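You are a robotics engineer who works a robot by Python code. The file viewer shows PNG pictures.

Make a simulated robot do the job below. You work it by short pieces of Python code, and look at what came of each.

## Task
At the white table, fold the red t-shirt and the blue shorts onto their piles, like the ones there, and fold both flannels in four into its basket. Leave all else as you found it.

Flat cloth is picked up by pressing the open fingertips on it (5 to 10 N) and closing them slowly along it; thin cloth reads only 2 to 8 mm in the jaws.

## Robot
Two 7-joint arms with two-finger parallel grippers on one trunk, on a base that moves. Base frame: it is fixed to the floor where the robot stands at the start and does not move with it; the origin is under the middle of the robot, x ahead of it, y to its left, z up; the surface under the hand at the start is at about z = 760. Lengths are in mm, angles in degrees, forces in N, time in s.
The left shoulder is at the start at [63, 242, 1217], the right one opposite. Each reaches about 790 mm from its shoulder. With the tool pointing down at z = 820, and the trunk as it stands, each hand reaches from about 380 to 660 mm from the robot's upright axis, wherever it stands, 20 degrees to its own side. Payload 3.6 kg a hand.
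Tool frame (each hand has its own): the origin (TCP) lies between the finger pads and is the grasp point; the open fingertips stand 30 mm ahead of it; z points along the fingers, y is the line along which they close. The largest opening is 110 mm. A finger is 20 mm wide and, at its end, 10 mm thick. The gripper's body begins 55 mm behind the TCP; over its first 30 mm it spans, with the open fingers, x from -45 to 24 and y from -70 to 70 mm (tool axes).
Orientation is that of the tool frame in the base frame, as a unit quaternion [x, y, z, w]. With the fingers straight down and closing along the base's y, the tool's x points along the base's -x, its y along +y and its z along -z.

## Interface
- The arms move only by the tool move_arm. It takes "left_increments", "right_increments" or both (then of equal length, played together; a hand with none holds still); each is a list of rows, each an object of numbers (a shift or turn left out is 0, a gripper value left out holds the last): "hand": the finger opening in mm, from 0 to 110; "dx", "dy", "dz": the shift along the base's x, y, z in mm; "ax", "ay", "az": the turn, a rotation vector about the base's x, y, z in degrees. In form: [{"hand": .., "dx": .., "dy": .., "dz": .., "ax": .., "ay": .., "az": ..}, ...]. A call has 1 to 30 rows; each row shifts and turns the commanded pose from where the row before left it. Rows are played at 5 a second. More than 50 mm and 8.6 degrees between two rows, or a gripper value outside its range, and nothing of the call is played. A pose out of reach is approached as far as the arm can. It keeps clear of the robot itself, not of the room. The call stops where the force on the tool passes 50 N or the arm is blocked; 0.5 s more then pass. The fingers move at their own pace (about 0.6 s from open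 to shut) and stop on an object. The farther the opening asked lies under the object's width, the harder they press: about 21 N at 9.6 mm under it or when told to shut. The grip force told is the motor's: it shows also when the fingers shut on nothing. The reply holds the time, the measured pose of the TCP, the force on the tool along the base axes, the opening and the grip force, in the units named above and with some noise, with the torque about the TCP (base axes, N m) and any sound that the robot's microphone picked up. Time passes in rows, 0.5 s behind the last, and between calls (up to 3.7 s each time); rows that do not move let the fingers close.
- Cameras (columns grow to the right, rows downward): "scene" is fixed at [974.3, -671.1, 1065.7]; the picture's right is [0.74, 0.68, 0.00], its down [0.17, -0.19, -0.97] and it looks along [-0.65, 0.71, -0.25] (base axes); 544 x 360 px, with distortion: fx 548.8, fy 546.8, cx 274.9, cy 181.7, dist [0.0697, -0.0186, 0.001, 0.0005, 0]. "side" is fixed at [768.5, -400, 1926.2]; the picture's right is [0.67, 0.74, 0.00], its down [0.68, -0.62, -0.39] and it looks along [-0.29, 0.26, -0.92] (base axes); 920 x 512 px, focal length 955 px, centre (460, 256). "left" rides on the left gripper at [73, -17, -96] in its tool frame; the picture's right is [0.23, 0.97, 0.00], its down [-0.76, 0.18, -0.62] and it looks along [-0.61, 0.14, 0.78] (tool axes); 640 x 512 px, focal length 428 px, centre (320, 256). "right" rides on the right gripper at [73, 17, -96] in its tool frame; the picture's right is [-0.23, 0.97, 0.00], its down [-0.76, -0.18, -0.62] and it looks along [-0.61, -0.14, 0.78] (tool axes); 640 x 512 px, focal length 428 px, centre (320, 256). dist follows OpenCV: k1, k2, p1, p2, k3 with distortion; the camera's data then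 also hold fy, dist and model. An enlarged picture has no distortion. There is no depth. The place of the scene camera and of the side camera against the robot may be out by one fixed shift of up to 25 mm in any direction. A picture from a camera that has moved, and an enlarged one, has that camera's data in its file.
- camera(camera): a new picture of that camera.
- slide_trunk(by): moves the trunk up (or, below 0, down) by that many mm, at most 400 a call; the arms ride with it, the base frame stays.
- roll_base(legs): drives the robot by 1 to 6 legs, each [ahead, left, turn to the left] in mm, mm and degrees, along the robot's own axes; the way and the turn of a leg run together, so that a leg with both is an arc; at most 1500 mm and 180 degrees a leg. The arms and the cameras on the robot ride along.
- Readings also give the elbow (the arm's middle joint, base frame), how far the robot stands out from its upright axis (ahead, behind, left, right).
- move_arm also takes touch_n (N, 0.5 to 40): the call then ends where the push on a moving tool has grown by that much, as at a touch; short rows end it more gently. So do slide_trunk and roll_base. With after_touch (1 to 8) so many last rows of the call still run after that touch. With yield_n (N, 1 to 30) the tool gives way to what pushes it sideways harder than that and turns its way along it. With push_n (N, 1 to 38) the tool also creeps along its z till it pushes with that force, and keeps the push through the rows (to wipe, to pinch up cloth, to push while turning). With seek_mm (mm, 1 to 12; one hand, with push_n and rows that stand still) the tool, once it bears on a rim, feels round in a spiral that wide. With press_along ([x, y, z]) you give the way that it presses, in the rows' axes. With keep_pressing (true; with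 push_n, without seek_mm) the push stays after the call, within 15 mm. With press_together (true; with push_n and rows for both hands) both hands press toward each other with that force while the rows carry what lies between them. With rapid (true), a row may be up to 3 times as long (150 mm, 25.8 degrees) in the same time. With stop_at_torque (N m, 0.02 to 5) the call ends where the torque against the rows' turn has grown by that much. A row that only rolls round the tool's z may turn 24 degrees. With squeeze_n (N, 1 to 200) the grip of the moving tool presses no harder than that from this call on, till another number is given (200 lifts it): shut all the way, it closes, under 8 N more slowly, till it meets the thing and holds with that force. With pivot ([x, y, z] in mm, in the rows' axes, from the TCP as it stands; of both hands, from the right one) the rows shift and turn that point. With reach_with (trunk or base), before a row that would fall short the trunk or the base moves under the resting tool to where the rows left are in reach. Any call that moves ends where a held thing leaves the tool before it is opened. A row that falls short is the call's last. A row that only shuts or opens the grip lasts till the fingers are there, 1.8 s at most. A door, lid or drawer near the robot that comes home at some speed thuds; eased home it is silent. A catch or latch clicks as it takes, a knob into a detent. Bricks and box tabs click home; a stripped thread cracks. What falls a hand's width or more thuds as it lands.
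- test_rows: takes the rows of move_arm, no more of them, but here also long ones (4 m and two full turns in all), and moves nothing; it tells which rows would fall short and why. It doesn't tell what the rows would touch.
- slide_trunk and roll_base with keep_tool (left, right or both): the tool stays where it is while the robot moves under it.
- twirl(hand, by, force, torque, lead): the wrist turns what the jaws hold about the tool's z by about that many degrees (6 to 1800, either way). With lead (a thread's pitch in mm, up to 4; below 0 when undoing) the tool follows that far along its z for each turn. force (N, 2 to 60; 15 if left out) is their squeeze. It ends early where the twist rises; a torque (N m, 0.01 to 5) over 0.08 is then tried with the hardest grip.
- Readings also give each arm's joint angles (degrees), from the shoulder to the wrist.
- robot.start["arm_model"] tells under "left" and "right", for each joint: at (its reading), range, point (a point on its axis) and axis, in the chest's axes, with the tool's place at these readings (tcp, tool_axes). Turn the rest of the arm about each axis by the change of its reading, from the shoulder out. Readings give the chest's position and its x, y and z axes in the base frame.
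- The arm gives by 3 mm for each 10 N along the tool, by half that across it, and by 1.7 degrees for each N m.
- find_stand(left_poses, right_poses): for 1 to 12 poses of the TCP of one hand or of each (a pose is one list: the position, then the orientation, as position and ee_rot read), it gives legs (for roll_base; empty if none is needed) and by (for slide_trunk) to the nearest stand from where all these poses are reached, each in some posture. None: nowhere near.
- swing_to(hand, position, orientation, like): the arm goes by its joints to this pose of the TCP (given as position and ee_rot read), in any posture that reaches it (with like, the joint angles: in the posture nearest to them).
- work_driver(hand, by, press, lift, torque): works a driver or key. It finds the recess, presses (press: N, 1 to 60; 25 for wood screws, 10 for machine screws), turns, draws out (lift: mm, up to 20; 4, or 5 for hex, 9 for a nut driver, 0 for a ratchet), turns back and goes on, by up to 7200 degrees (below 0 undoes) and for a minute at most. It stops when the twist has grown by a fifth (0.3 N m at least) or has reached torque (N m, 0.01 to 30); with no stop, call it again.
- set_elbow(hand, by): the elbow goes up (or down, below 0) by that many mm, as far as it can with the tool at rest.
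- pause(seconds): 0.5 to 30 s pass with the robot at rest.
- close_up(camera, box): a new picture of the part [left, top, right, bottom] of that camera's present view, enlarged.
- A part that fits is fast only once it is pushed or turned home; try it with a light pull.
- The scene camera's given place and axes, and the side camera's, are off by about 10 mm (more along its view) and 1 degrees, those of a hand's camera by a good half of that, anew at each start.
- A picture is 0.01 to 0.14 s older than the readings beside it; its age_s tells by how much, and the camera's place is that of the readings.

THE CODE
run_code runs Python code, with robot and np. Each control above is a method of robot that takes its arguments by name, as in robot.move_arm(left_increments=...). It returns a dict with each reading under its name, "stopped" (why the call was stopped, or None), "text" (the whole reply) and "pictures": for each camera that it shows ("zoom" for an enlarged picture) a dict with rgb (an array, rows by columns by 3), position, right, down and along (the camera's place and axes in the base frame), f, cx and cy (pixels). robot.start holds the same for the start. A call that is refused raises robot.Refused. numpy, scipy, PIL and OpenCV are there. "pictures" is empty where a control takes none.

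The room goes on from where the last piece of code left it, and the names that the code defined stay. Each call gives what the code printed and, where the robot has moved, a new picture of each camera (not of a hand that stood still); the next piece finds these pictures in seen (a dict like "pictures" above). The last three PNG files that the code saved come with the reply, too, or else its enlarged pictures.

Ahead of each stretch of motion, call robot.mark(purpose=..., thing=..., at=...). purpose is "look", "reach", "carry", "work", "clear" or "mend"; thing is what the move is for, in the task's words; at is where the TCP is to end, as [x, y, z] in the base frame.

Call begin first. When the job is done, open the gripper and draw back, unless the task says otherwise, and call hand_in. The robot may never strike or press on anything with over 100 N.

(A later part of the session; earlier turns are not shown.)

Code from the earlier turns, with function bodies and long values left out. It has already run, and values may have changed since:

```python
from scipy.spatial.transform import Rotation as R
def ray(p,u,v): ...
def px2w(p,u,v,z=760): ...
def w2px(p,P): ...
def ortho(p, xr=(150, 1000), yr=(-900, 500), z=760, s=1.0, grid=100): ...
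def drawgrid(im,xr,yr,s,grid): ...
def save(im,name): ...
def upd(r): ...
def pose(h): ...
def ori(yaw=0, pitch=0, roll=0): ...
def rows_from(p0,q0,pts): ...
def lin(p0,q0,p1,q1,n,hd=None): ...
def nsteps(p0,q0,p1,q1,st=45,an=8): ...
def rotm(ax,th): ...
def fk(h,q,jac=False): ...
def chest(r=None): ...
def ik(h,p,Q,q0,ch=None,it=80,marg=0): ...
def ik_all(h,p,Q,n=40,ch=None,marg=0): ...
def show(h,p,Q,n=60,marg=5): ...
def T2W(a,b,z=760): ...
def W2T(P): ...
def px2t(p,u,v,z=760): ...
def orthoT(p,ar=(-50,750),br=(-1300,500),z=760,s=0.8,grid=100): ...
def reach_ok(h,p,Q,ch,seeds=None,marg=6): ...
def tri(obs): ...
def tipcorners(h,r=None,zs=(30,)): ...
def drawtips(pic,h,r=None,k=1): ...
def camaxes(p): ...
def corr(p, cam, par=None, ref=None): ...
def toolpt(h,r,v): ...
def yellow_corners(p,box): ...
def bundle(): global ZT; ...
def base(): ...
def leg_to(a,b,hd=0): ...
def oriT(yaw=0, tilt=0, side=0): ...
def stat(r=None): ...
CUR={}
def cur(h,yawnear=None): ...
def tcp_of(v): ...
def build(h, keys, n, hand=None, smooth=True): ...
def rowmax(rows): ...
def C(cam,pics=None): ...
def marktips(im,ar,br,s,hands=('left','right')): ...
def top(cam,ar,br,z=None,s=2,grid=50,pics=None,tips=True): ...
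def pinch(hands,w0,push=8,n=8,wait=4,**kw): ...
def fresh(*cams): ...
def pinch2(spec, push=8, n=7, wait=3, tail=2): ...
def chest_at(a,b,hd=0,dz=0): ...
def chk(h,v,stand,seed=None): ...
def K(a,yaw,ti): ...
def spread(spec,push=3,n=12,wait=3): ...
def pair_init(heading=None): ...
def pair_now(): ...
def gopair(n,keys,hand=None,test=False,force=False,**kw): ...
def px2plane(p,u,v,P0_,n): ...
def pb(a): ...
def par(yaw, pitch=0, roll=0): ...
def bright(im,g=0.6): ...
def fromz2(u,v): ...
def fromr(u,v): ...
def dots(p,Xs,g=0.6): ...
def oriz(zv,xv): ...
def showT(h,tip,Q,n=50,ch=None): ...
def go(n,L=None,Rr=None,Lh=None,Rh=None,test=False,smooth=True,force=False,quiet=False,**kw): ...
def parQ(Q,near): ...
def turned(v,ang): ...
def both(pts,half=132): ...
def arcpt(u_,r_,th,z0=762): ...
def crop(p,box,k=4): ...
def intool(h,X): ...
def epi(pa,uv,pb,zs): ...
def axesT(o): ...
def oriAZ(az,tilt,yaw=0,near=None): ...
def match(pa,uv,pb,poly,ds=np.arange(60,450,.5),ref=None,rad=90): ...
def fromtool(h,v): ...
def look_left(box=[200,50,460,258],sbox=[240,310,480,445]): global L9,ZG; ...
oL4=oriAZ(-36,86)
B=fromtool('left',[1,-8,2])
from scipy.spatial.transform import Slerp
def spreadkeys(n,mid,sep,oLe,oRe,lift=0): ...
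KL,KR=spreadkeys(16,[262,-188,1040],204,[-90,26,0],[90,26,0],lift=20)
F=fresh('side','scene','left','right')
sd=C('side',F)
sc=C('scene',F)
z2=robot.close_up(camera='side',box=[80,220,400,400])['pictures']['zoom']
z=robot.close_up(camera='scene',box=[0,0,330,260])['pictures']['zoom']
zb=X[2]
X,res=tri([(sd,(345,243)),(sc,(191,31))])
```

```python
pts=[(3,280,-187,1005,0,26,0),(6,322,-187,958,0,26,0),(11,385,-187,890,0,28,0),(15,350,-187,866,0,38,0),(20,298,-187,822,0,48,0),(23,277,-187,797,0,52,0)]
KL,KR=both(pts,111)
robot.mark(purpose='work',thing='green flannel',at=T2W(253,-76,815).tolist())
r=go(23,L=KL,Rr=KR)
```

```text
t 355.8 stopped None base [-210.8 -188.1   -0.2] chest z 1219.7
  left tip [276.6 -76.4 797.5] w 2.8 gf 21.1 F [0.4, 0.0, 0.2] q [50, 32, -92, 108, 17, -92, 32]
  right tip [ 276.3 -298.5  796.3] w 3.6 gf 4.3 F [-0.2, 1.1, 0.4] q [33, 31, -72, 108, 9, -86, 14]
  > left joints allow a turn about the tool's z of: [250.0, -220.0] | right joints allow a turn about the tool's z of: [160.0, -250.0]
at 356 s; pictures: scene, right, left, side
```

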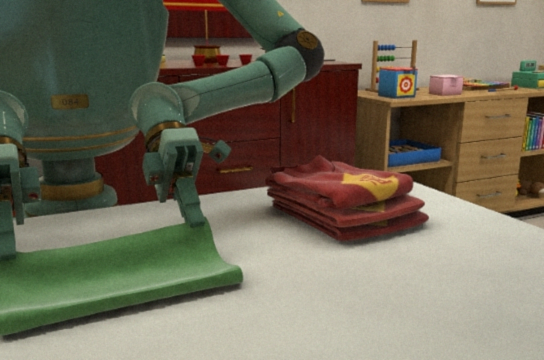

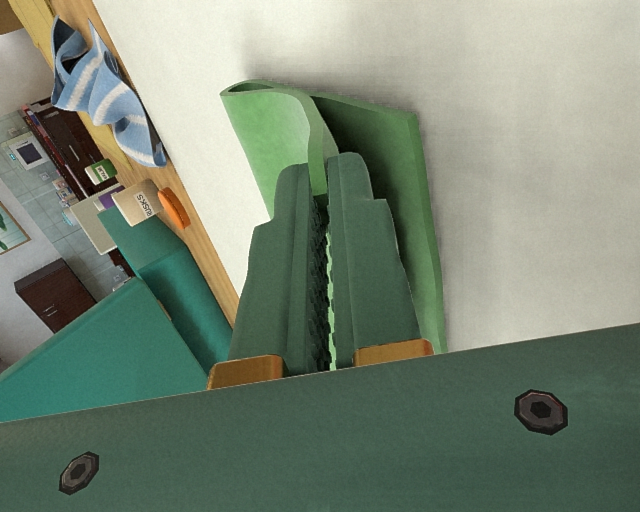

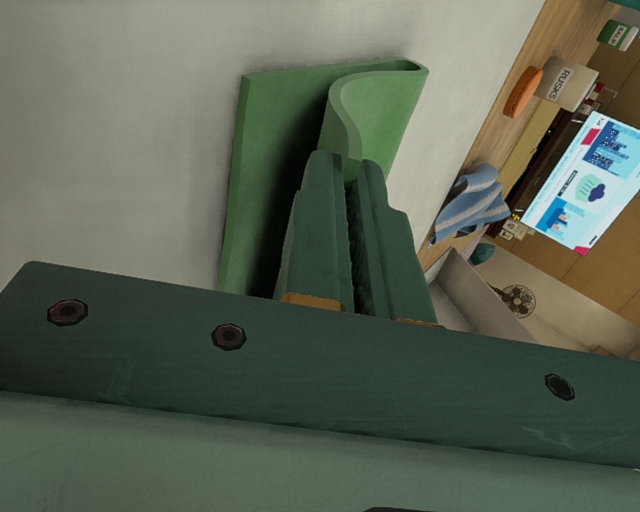

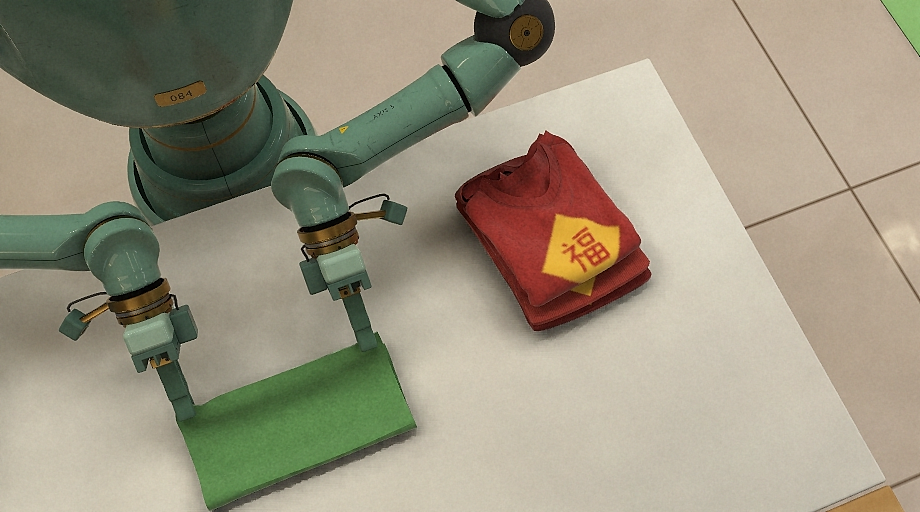

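```python
F=fresh('side','left','right'); fl=C('left',F); fr=C('right',F); sd=C('side',F)
print('L low',W2T(px2w(fl,243,76,758)).round(1),W2T(px2w(fl,218,285,758)).round(1),'fold',W2T(px2w(fl,428,70,766)).round(1))
print('R low',W2T(px2w(fr,415,113,759)).round(1),W2T(px2w(fr,446,350,759)).round(1),'fold',W2T(px2w(fr,221,95,766)).round(1))
X,res=tri([(fl,(352,158)),(sd,(378,333))]); print('L held',W2T(X).round(1),res.round(1),intool('left',X).round(1))
X,res=tri([(fr,(319,197)),(sd,(175,415))]); print('R held',W2T(X).round(1),res.round(1),intool('right',X).round(1))
save(top('side',(200,450),(-360,-10),z=764,s=3,pics=F),'a.png')
```

```text
L low [267.  -53.9 758. ] [ 267.1 -150.2  758. ] fold [397.9 -58.9 766. ]
R low [ 271.4 -307.6  759. ] [ 267.3 -190.3  759. ] fold [ 403.6 -300.8  766. ]
L held [265.5 -59.3 806.3] [0.1 0.1] [ 17.1   0.2 -14.2]
R held [ 270.3 -307.6  803.5] [5.6 5.6] [ 9.1 -2.  -9.2]
at 356 s; pictures: a.png
```

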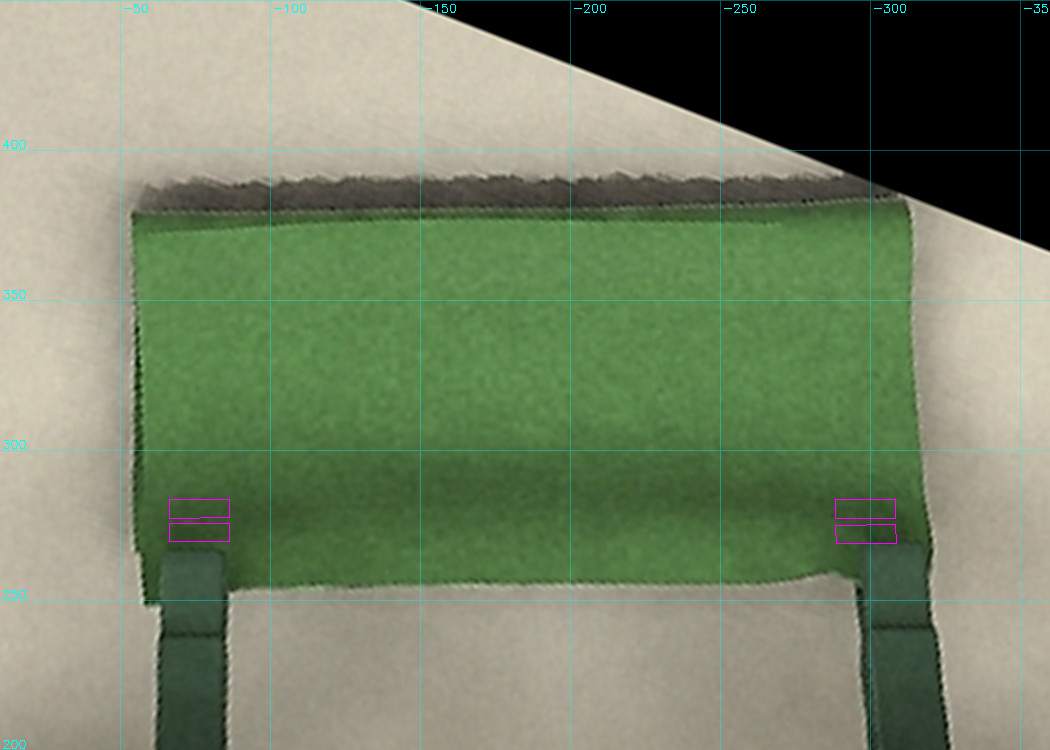

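```python
pts=[(3,325,-186,850,0,46,0),(7,397,-186,880,0,34,0),(11,360,-186,855,0,42,0),(15,312,-186,817,0,50,0),(18,290,-186,788,0,54,0)]
KL,KR=both(pts,112)
for k in KR: k[1][0]+=3
robot.mark(purpose='work',thing='green flannel',at=T2W(266,-74,806).tolist())
r=go(18,L=KL,Rr=KR)
F=fresh('side','left','right'); fl=C('left',F); fr=C('right',F); sd=C('side',F)
save(top('side',(200,450),(-360,-10),z=764,s=3,pics=F),'a.png')
```

```text
t 360.6 stopped None base [-210.9 -188.1   -0.2] chest z 1219.3
  left tip [289.7 -74.1 788.1] w 2.8 gf 21.2 F [0.0, -0.5, 0.3] q [49, 31, -92, 104, 12, -88, 31]
  right tip [ 294.8 -298.2  788.8] w 3.6 gf 4.6 F [-0.5, 1.0, 0.5] q [34, 30, -73, 104, 5, -82, 14]
  > left joints allow a turn about the tool's z of: [250.0, -220.0] | right joints allow a turn about the tool's z of: [160.0, -250.0]
at 361 s; pictures: scene, right, left, side, a.png
```

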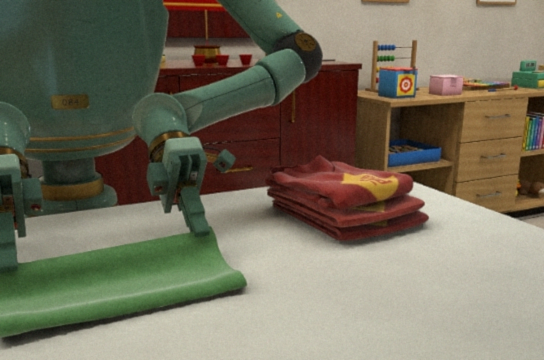

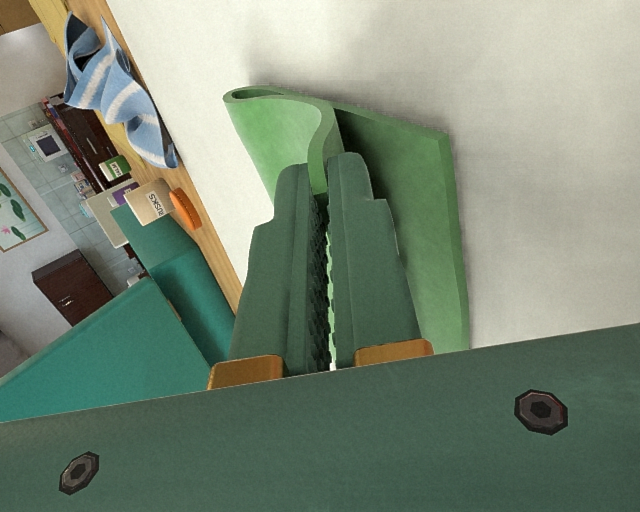

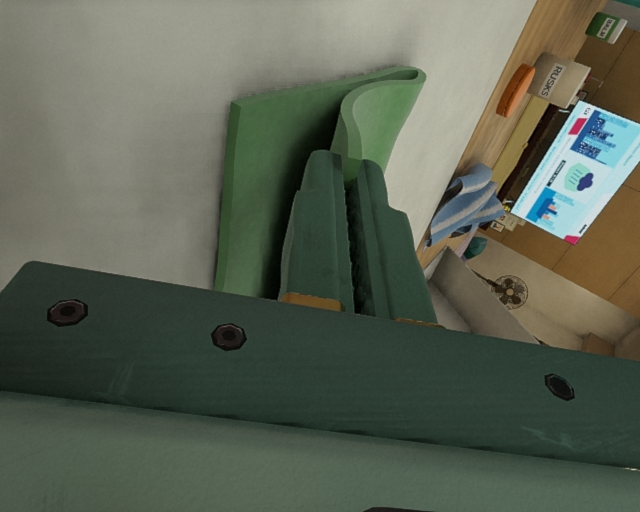

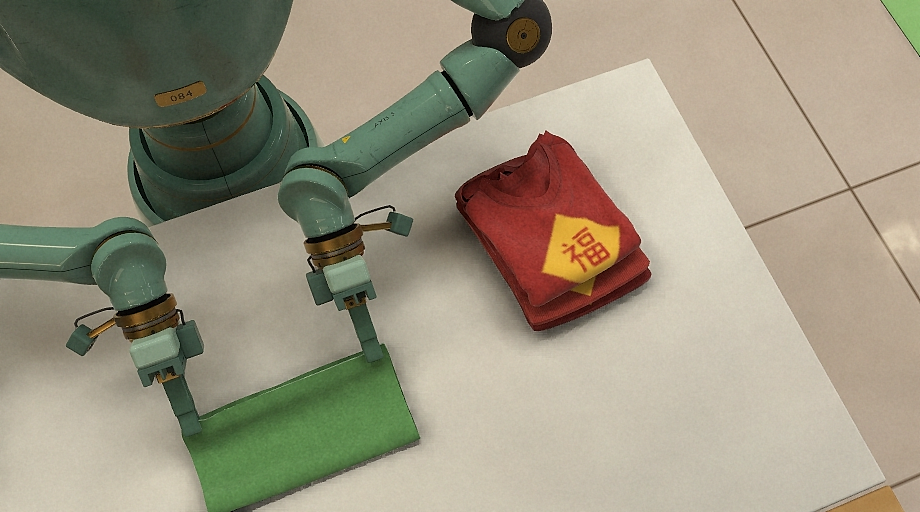

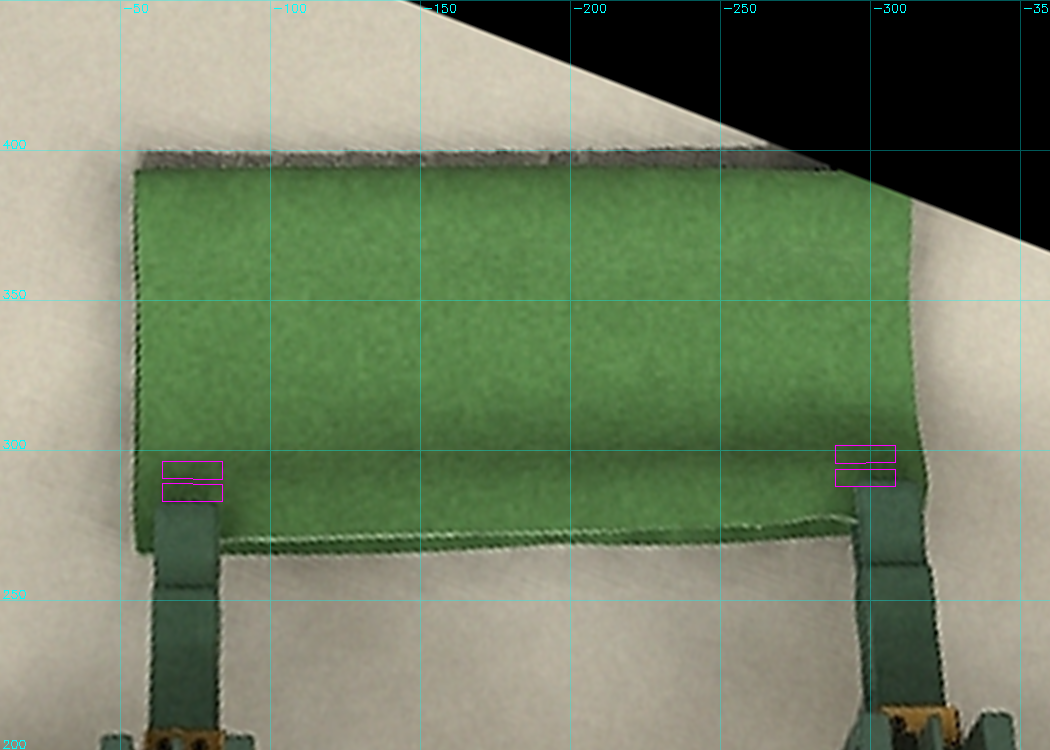

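```python
def pairposes(a,b,z,hd,tilt,half=41,sd=14):
    KL,KR=both([(1,a,b,z,hd,tilt,sd)],half); return KL[0][1],KR[0][1]
for stand in ((-185,-560,-15),(-170,-550,-15),(-200,-560,-15)):
  for nm,v in dict(far=(535,-738,880,-5,55),far2=(535,-738,880,-5,45),mid=(490,-736,835,-5,45),end=(445,-734,785,-5,30)).items():
    l,r_=pairposes(*v); print(stand,nm,chk('left',l,stand),chk('right',r_,stand))
def P7(v):
    p,Q=tcp_of(np.array(v,float)); return list(map(float,p))+list(map(float,Q.as_quat()))
ps=[pairposes(*v) for v in ((535,-738,880,-5,40),(445,-734,785,-5,30))]
t=robot.find_stand(left_poses=[P7(p[0]) for p in ps],right_poses=[P7(p[1]) for p in ps]); print(t['text'])
```

```text
(-185, -560, -15) far ([61, 6, -63, 55, 19, -51, -12], [193.0, -403.0, 1045.0]) ([65, 5, -61, 42, 48, -30, -60], [76.0, -879.0, 1062.0])
(-185, -560, -15) far2 ([65, 4, -62, 49, 37, -55, -21], [203.0, -415.0, 1066.0]) ([69, -1, -56, 32, 61, -42, -70], [95.0, -856.0, 1087.0])
(-185, -560, -15) mid ([58, 7, -64, 59, 29, -58, -12], [185.0, -394.0, 1030.0]) ([60, 8, -59, 51, 51, -43, -56], [58.0, -894.0, 1040.0])
(-185, -560, -15) end ([57, 6, -63, 56, 45, -64, -17], [179.0, -401.0, 1025.0]) ([59, 7, -58, 47, 63, -56, -57], [57.0, -886.0, 1035.0])
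(-170, -550, -15) far ([60, 6, -64, 58, 18, -54, -8], [205.0, -393.0, 1041.0]) ([62, 9, -60, 51, 45, -34, -56], [77.0, -891.0, 1050.0])
(-170, -550, -15) far2 ([64, 4, -62, 53, 36, -58, -17], [215.0, -404.0, 1060.0]) ([66, 5, -56, 43, 58, -46, -63], [95.0, -874.0, 1070.0])
(-170, -550, -15) mid ([57, 7, -65, 62, 28, -60, -9], [196.0, -386.0, 1026.0]) ([58, 12, -59, 58, 50, -45, -53], [59.0, -903.0, 1032.0])
(-170, -550, -15) end ([56, 5, -64, 59, 44, -66, -13], [190.0, -393.0, 1021.0]) ([56, 11, -58, 55, 62, -58, -53], [57.0, -897.0, 1026.0])
(-200, -560, -15) far ([63, 4, -63, 48, 19, -46, -15], [181.0, -415.0, 1054.0]) ([68, -1, -61, 30, 57, -26, -73], [76.0, -854.0, 1079.0])
(-200, -560, -15) far2 ([68, 2, -61, 42, 38, -51, -26], [189.0, -430.0, 1076.0]) None
(-200, -560, -15) mid ([60, 6, -63, 54, 30, -54, -15], [173.0, -404.0, 1037.0]) ([62, 4, -59, 42, 55, -40, -62], [56.0, -877.0, 1052.0])
(-200, -560, -15) end ([58, 4, -62, 50, 47, -61, -21], [167.0, -413.0, 1033.0]) ([61, 3, -57, 38, 65, -53, -63], [56.0, -867.0, 1048.0])
legs: [[75.0, -375.0, 0.0], [0.0, 0.0, -15.0]]
by: -100.0
at 361 s; pictures: scene, side
```

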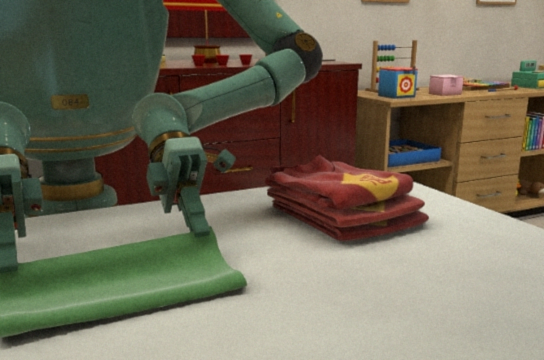

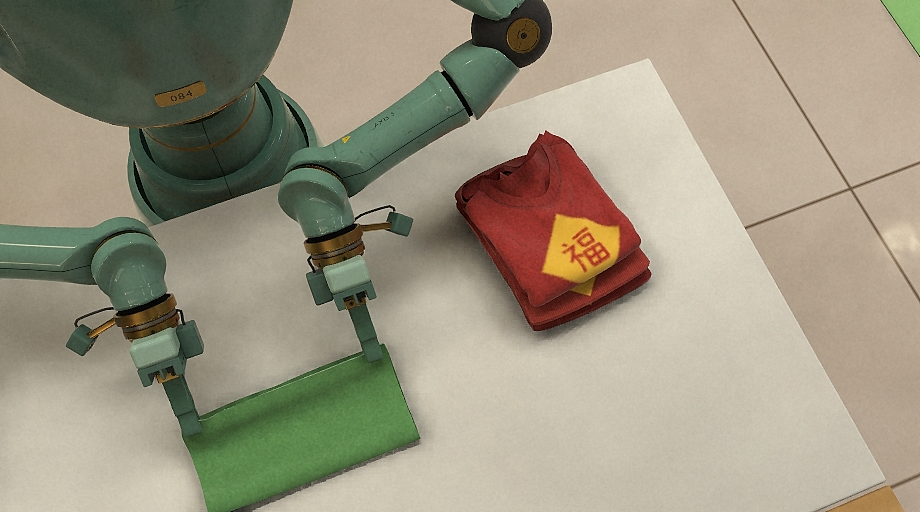

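```python
for stand in ((-211,-188,0),(-180,-240,0),(-180,-280,0),(-180,-240,-10),(-185,-300,0)):
    for T in (0,5,10):
        print(stand,T,'Lfar',chk('left',[375,-184,760,-180,-T,0],stand),'Rnear',chk('right',[285,-184,760,0,22-T,0],stand))
for stand in ((-180,-150,0),(-180,-130,8)):
    for T in (0,5,10):
        print(stand,T,'Rfar',chk('right',[375,-184,760,180,-T,0],stand),'Lnear',chk('left',[285,-184,760,0,22-T,0],stand))
```

```text
(-211, -188, 0) 0 Lfar None Rnear ([42, 4, -62, 80, 44, -100, 90], [42.0, -425.0, 968.0])
(-211, -188, 0) 5 Lfar None Rnear ([45, 3, -63, 77, 52, -101, 91], [57.0, -422.0, 980.0])
(-211, -188, 0) 10 Lfar None Rnear ([49, 3, -64, 73, 60, -102, 90], [70.0, -418.0, 992.0])
(-180, -240, 0) 0 Lfar ([63, 1, -70, 45, 82, -94, -111], [149.0, -18.0, 1053.0]) Rnear ([40, -3, -65, 78, 41, -103, 96], [64.0, -438.0, 965.0])
(-180, -240, 0) 5 Lfar ([66, -4, -68, 31, 85, -95, -118], [154.0, -49.0, 1068.0]) Rnear ([44, -3, -66, 74, 50, -104, 96], [79.0, -436.0, 977.0])
(-180, -240, 0) 10 Lfar None Rnear ([47, -4, -67, 71, 57, -105, 96], [92.0, -433.0, 989.0])
(-180, -280, 0) 0 Lfar ([62, 8, -69, 52, 83, -96, -111], [146.0, -20.0, 1047.0]) Rnear ([42, -10, -67, 68, 39, -100, 97], [68.0, -440.0, 978.0])
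(-180, -280, 0) 5 Lfar ([64, 4, -67, 41, 87, -98, -116], [152.0, -45.0, 1057.0]) Rnear ([46, -11, -67, 65, 48, -101, 96], [82.0, -437.0, 990.0])
(-180, -280, 0) 10 Lfar ([68, -4, -65, 22, 89, -98, -125], [159.0, -89.0, 1078.0]) Rnear ([49, -12, -68, 61, 55, -101, 95], [93.0, -433.0, 1003.0])
(-180, -240, -10) 0 Lfar ([59, 19, -68, 65, 84, -98, -99], [179.0, 21.0, 1039.0]) Rnear ([43, -14, -69, 65, 39, -96, 88], [37.0, -421.0, 983.0])
(-180, -240, -10) 5 Lfar ([60, 16, -66, 58, 89, -101, -102], [184.0, 5.0, 1043.0]) Rnear ([46, -15, -70, 61, 47, -97, 87], [50.0, -417.0, 996.0])
(-180, -240, -10) 10 Lfar ([62, 13, -65, 48, 93, -104, -106], [189.0, -16.0, 1049.0]) Rnear ([50, -17, -70, 56, 54, -97, 86], [62.0, -410.0, 1010.0])
(-185, -300, 0) 0 Lfar ([62, 10, -68, 52, 83, -96, -113], [140.0, -29.0, 1048.0]) Rnear ([44, -14, -67, 62, 38, -97, 96], [67.0, -438.0, 989.0])
(-185, -300, 0) 5 Lfar ([64, 6, -66, 41, 87, -98, -118], [148.0, -54.0, 1057.0]) Rnear ([48, -15, -68, 58, 47, -98, 95], [79.0, -435.0, 1002.0])
(-185, -300, 0) 10 Lfar ([68, -2, -65, 22, 89, -98, -127], [156.0, -98.0, 1078.0]) Rnear ([51, -16, -68, 53, 54, -97, 93], [89.0, -429.0, 1015.0])
(-180, -150, 0) 0 Rfar ([64, -3, -70, 40, 81, -93, -111], [150.0, -348.0, 1058.0]) Lnear ([39, 0, -64, 82, 42, -104, 96], [61.0, 68.0, 960.0])
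(-180, -150, 0) 5 Rfar ([68, -11, -68, 21, 84, -92, -122], [152.0, -306.0, 1080.0]) Lnear ([43, 0, -65, 79, 51, -105, 96], [77.0, 67.0, 972.0])
(-180, -150, 0) 10 Rfar None Lnear ([46, 0, -66, 75, 59, -106, 96], [91.0, 64.0, 984.0])
(-180, -130, 8) 0 Rfar ([60, 16, -68, 61, 84, -98, -101], [174.0, -383.0, 1040.0]) Lnear ([42, -11, -68, 68, 39, -97, 90], [42.0, 56.0, 978.0])
(-180, -130, 8) 5 Rfar ([61, 12, -66, 53, 89, -101, -105], [178.0, -365.0, 1045.0]) Lnear ([46, -12, -69, 64, 47, -98, 89], [56.0, 53.0, 991.0])
(-180, -130, 8) 10 Rfar ([63, 8, -65, 43, 92, -104, -109], [183.0, -341.0, 1054.0]) Lnear ([49, -14, -69, 60, 55, -99, 88], [68.0, 48.0, 1004.0])
at 361 s; pictures: none, as the robot has not moved
```

```python
robot.mark(purpose='clear',thing='green flannel',at=T2W(215,-74,860).tolist())
kl=[(3,[281,-73,775,-90,56,0]),(5,[281,-73,776,-90,56,0]),(8,[253,-73,786,-90,56,0]),(12,[240,-73,850,-98,42,0])]
kr=[(3,[280,-298,776,90,56,0]),(5,[280,-298,777,90,56,0]),(8,[252,-298,787,90,56,0]),(12,[240,-290,850,82,42,0])]
hk=[(1,0),(3,0),(4,14),(8,14),(12,40)]
r=go(12,L=kl,Rr=kr,Lh=hk,Rh=hk)
F=fresh('side'); save(top('side',(200,450),(-360,-10),z=764,s=3,pics=F),'a.png')
```

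```text
t 364.4 stopped None base [-210.9 -188.1   -0.2] chest z 1219.2
  left tip [240.3 -72.3 848.9] w 40.0 gf 0.1 F [0.4, 0.5, 0.1] q [50, 35, -84, 123, 39, -108, 21]
  right tip [ 239.6 -289.6  849.5] w 39.6 gf 0.1 F [-0.4, 0.2, 0.6] q [28, 27, -59, 122, 30, -108, 15]
  > left joints allow a turn about the tool's z of: [240.0, -210.0] | right joints allow a turn about the tool's z of: [120.0, -260.0]
at 364 s; pictures: scene, right, left, side, a.png
```

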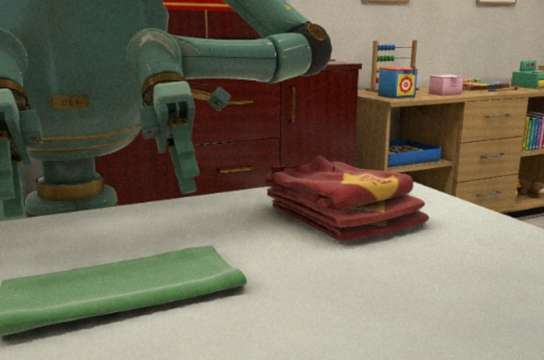

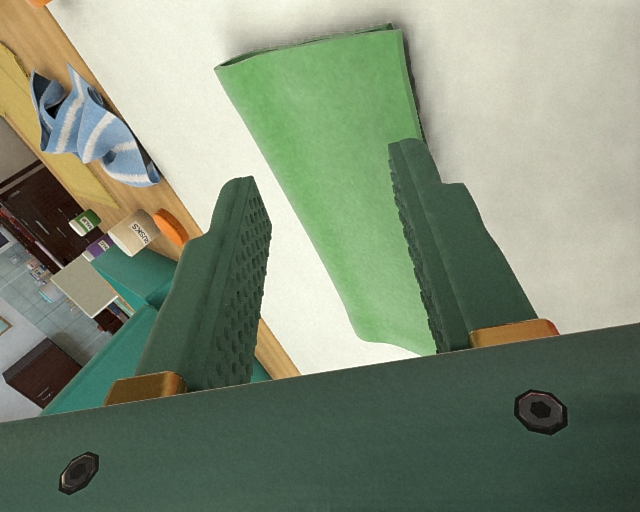

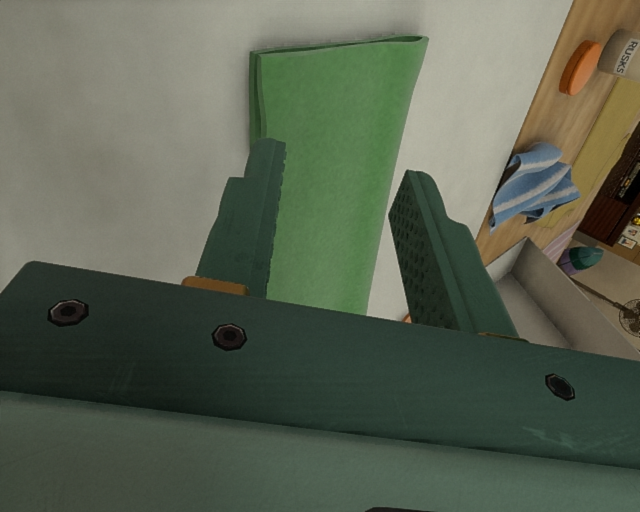

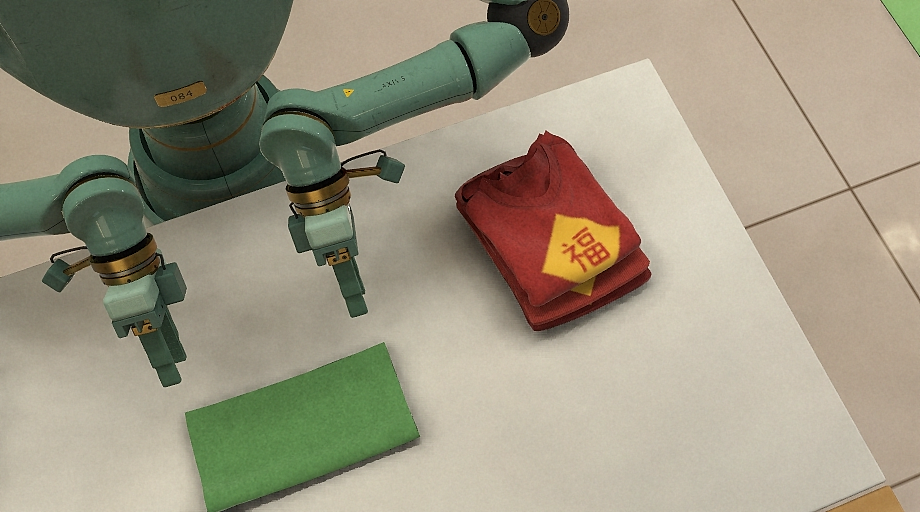

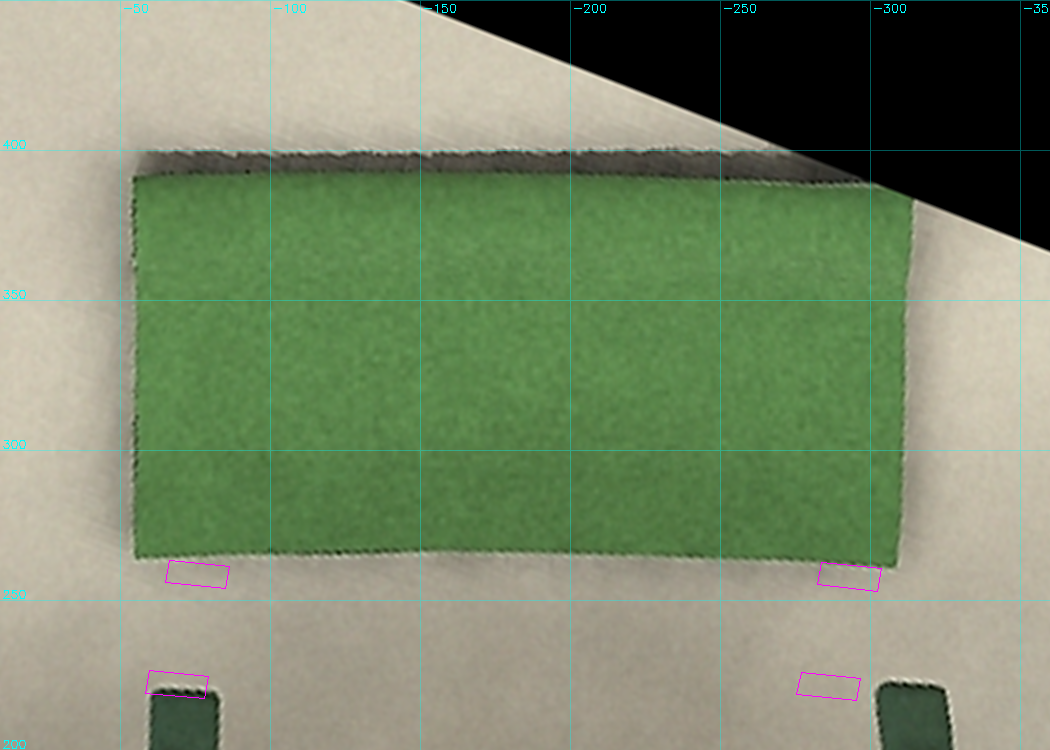

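```python
robot.mark(purpose='reach',thing='green flannel',at=T2W(331,-183,800).tolist())
r=upd(robot.roll_base(legs=[leg_to(-182,-250,-10)])); stat()
CUR['left']=cur('left',-108); CUR['right']=cur('right',72); print(CUR)
kl=[(7,[360,-160,850,-155,8,0]),(12,[380,-183,810,-180,-9,0]),(15,[375,-183,771,-180,-9,0])]
kr=[(7,[255,-270,850,28,26,0]),(12,[277,-186,812,0,15,0]),(15,[288,-183,772,0,15,0])]
go(15,L=kl,Rr=kr,Lh=[(1,40),(8,54)],Rh=[(1,40),(8,54)],test=True)
```

```text
t 365.6 stopped None base [-176.6 -244.5  -10.1] chest z 1219.4
  left tip [ 281.7 -211.   849.1] w 40.0 gf 0.0 F [0.2, 0.6, 0.1] q [50, 35, -84, 123, 39, -108, 21]
  right tip [ 243.4 -424.4  850.2] w 39.6 gf 0.0 F [-0.3, 0.4, 0.3] q [28, 27, -59, 122, 30, -108, 15]
{'left': array([ 281.7, -211. ,  849.1, -105.2,   41.7,   -6.3]), 'right': array([ 243.4, -424.4,  850.2,   74.7,   41.4,   -6.7])}
test 17 {'left_increments': (np.float64(18.9), np.float64(8.4)), 'right_increments': (np.float64(21.2), np.float64(7.0))} every row is in reach
at 366 s; pictures: scene, right, left, side
```

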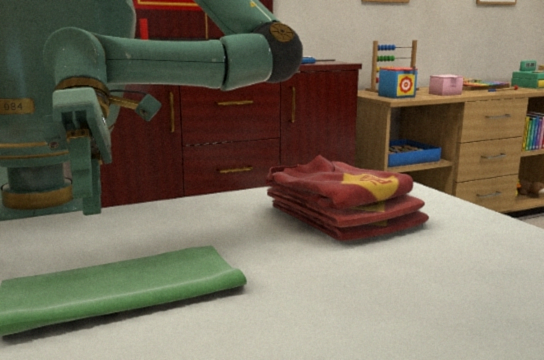

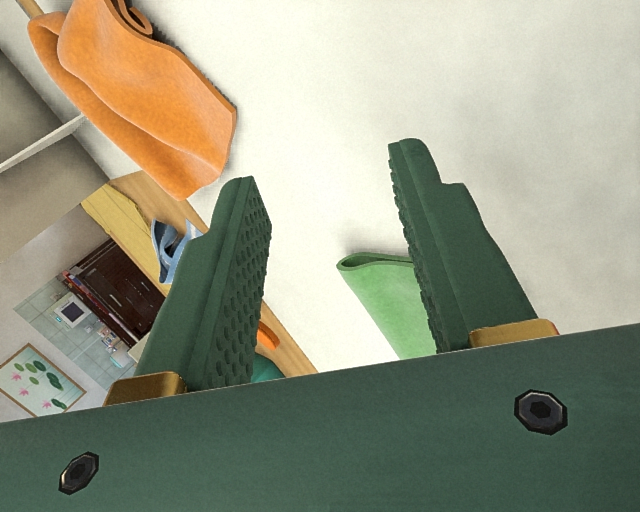

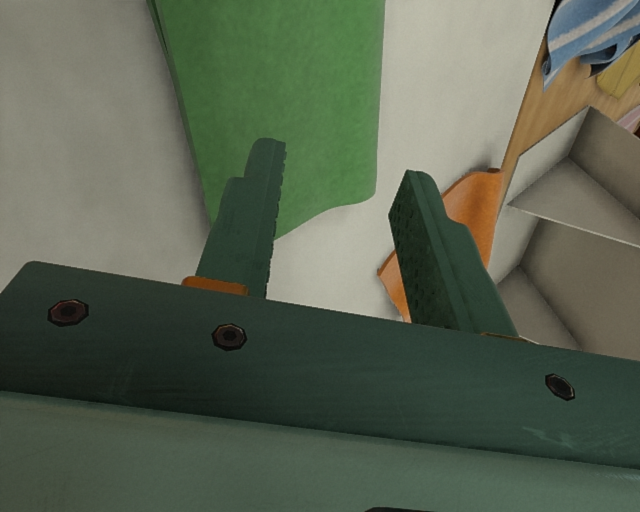

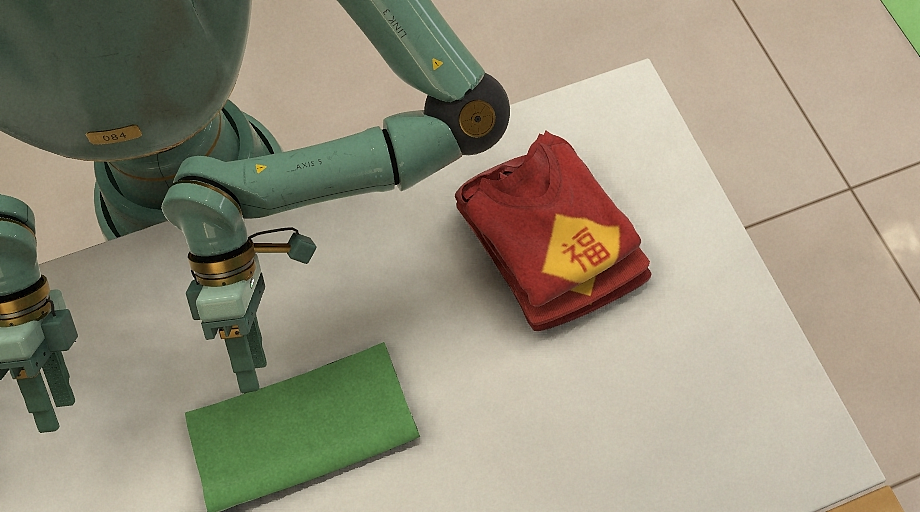

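```python
r=go(15,L=kl,Rr=kr,Lh=[(1,40),(8,54)],Rh=[(1,40),(8,54)])
F=fresh('side','left','right')
save(np.hstack([top('left',(220,440),(-330,-40),z=765,s=2,pics=F),top('right',(220,440),(-330,-40),z=765,s=2,pics=F)]),'a.png')
```

```text
t 370.5 stopped None base [-176.5 -244.7  -10.1] chest z 1219.2
  left tip [ 375.6 -184.   770.8] w 53.2 gf 0.0 F [0.2, 0.2, -0.3] q [67, 18, -78, 55, 102, -99, -104]
  right tip [ 288.5 -184.2  771.5] w 53.6 gf 0.1 F [-0.3, 0.7, 1.1] q [53, -15, -77, 60, 57, -96, 92]
  > left joints allow a turn about the tool's z of: [70.0, -280.0] | right joints allow a turn about the tool's z of: [70.0, -270.0]
at 370 s; pictures: scene, right, left, side, a.png
```

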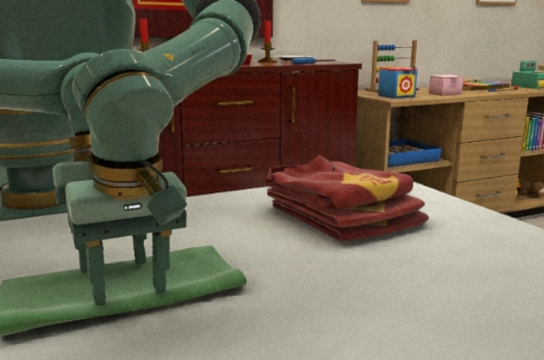

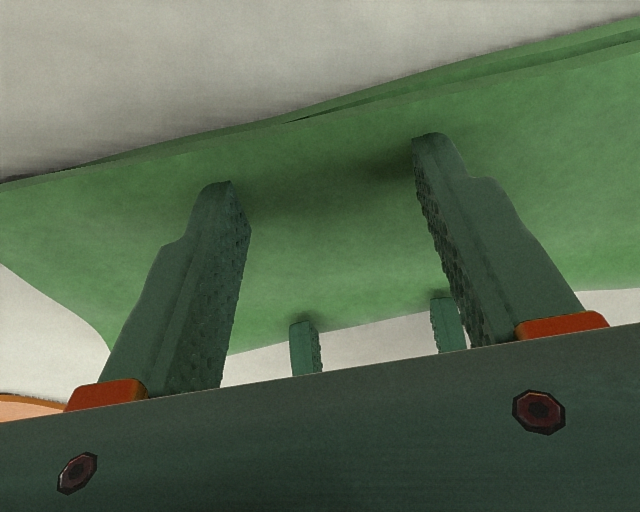

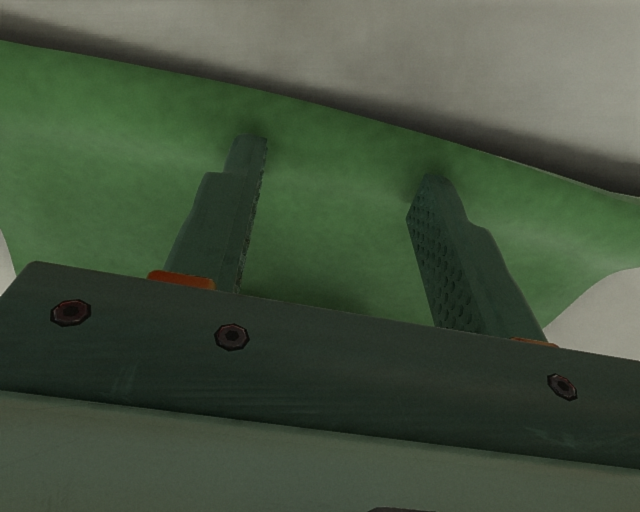

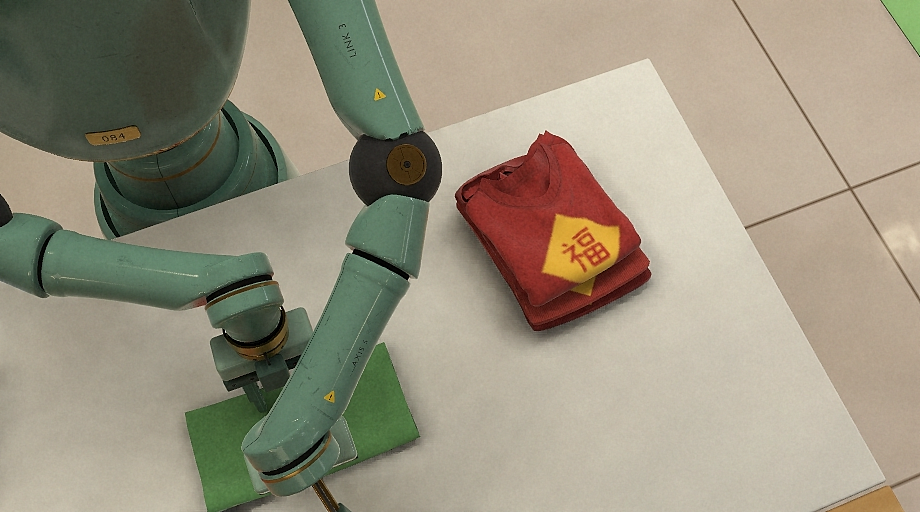

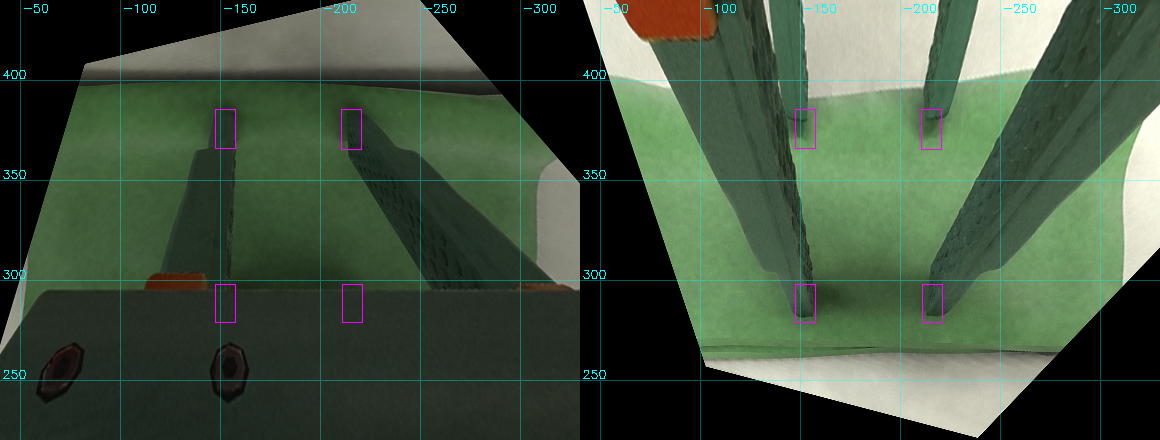

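```python
r=pinch2({'left':(53,(0,0)),'right':(53,(0,0))},push=8,n=8,wait=5)
```

```text
t 373.8 stopped None base [-176.5 -244.6  -10.1] chest z 1219.4
  left tip [ 373.4 -184.8  762. ] w 9.2 gf 21.5 F [1.2, -0.1, 7.7] q [66, 17, -77, 54, 100, -98, -105]
  right tip [ 290.5 -182.9  767.2] w 10.8 gf 21.7 F [-0.2, 2.0, 7.6] q [53, -16, -77, 58, 56, -94, 90]
  > left joints allow a turn about the tool's z of: [60.0, -280.0] | right joints allow a turn about the tool's z of: [60.0, -270.0]
at 374 s; pictures: scene, right, left, side
```

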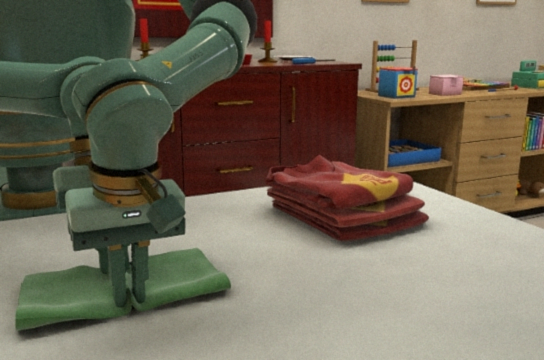

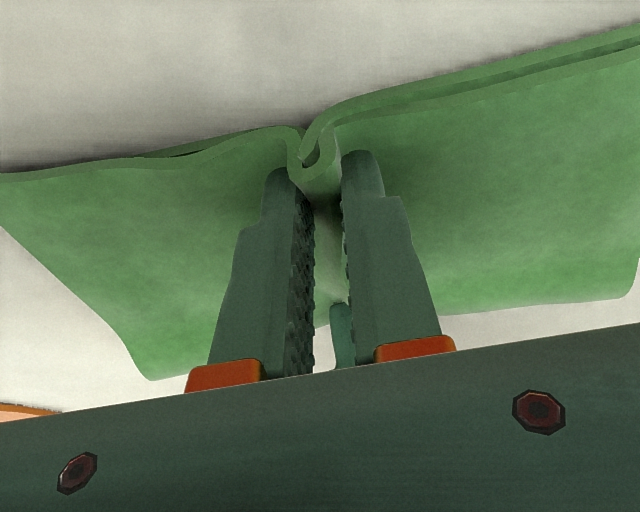

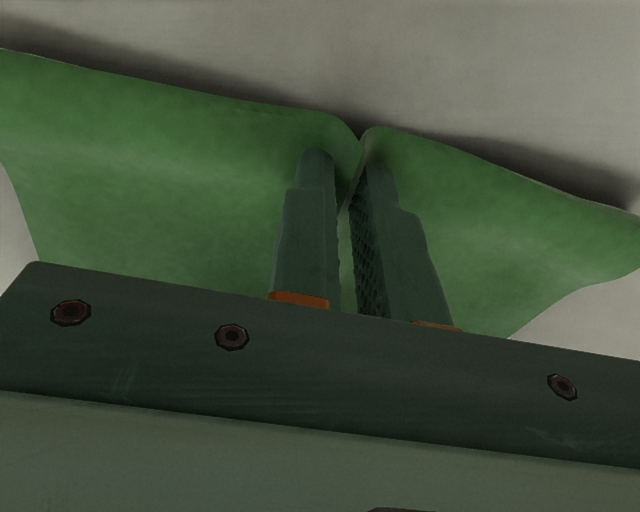

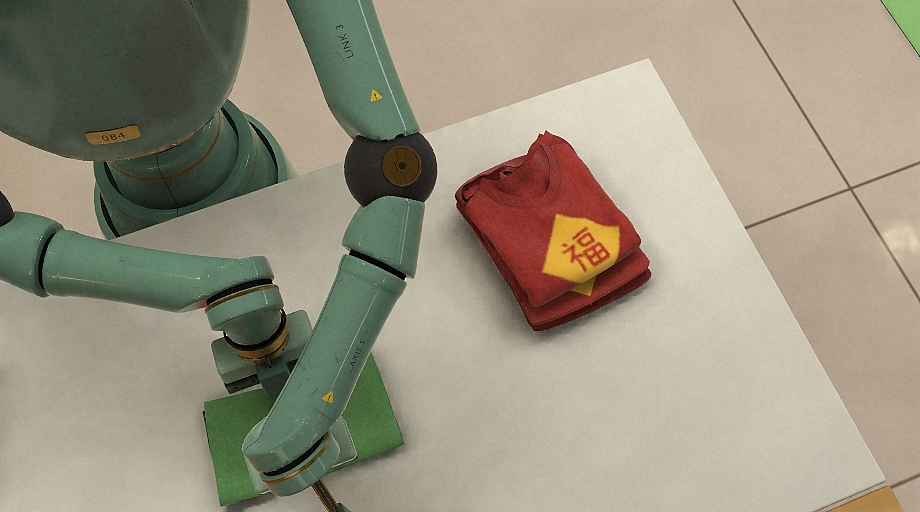

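```python
v=pair_init(-90); print(v.round(1))
CUR['left']=cur('left',-180); CUR['right']=cur('right',0)
keys=[(3,[332,-184,845,-90,0]),(6,[334,-192,920,-78,2]),(20,[410,-345,965,0,22])]
robot.mark(purpose='carry',thing='green flannel',at=T2W(398,-345,993).tolist())
r=gopair(20,keys)
```

```text
[ 332.  -183.9  764.6  -90.     0. ]
t 378.3 stopped None base [-176.5 -244.7  -10.1] chest z 1218.8
  left tip [ 412.3 -304.1  960.3] w 8.0 gf 20.2 F [-0.8, -3.3, -0.1] q [86, 20, -84, 87, 87, -92, 14]
  right tip [ 409.5 -386.7  963.4] w 8.8 gf 17.3 F [1.1, 4.4, 0.5] q [64, 14, -48, 82, 82, -103, -22]
  > left joints allow a turn about the tool's z of: [180.0, -160.0] | right joints allow a turn about the tool's z of: [220.0, -150.0]
at 378 s; pictures: scene, right, left, side
```

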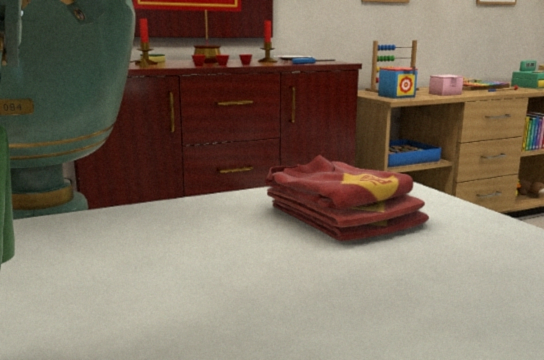

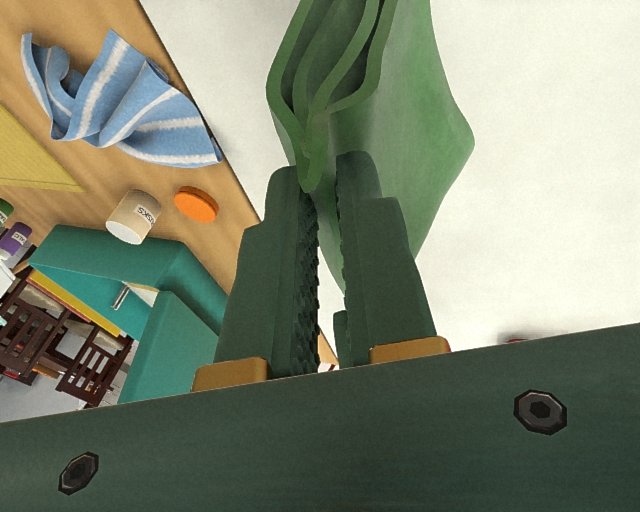

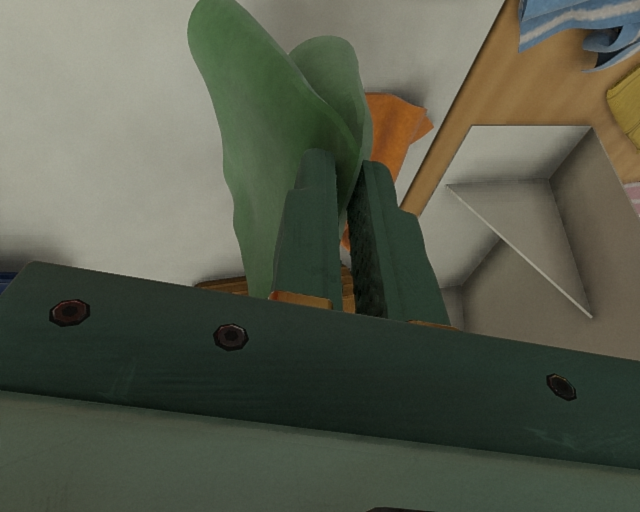

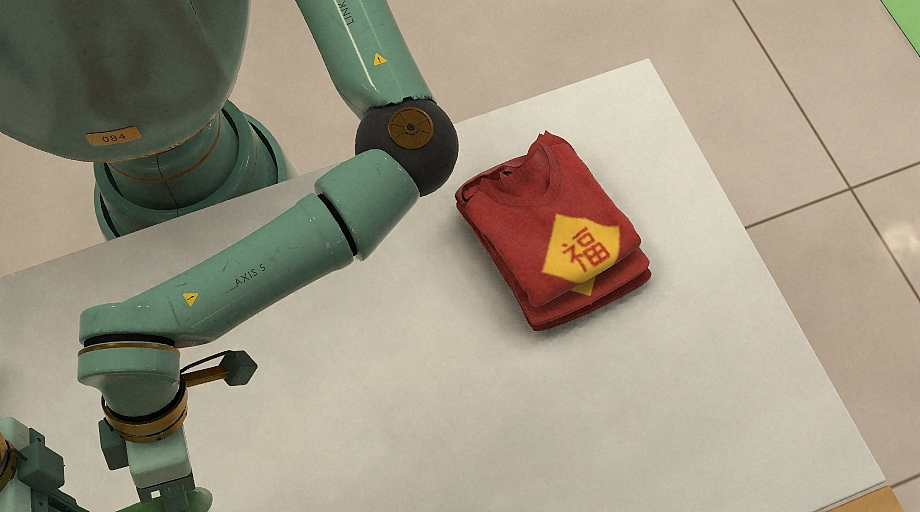

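```python
robot.mark(purpose='carry',thing='green flannel',at=T2W(380,-700,993).tolist())
r=upd(robot.roll_base(legs=[leg_to(-186,-548,-15)])); stat()
CUR['left']=cur('left',-95); CUR['right']=cur('right',85); print(pair_now().round(1))
```

```text
t 381.0 stopped None base [-187.8 -551.7  -14.7] chest z 1218.6
  left tip [ 395.5 -657.8  960.2] w 8.0 gf 20.7 F [-1.5, -3.6, -0.2] q [86, 20, -84, 86, 88, -92, 14]
  right tip [ 385.8 -740.1  963.4] w 8.8 gf 17.5 F [1.6, 3.9, 0.4] q [64, 14, -49, 82, 83, -104, -23]
[ 390.7 -698.9  961.8   -4.1   22.1]
at 381 s; pictures: scene, right, left, side
```

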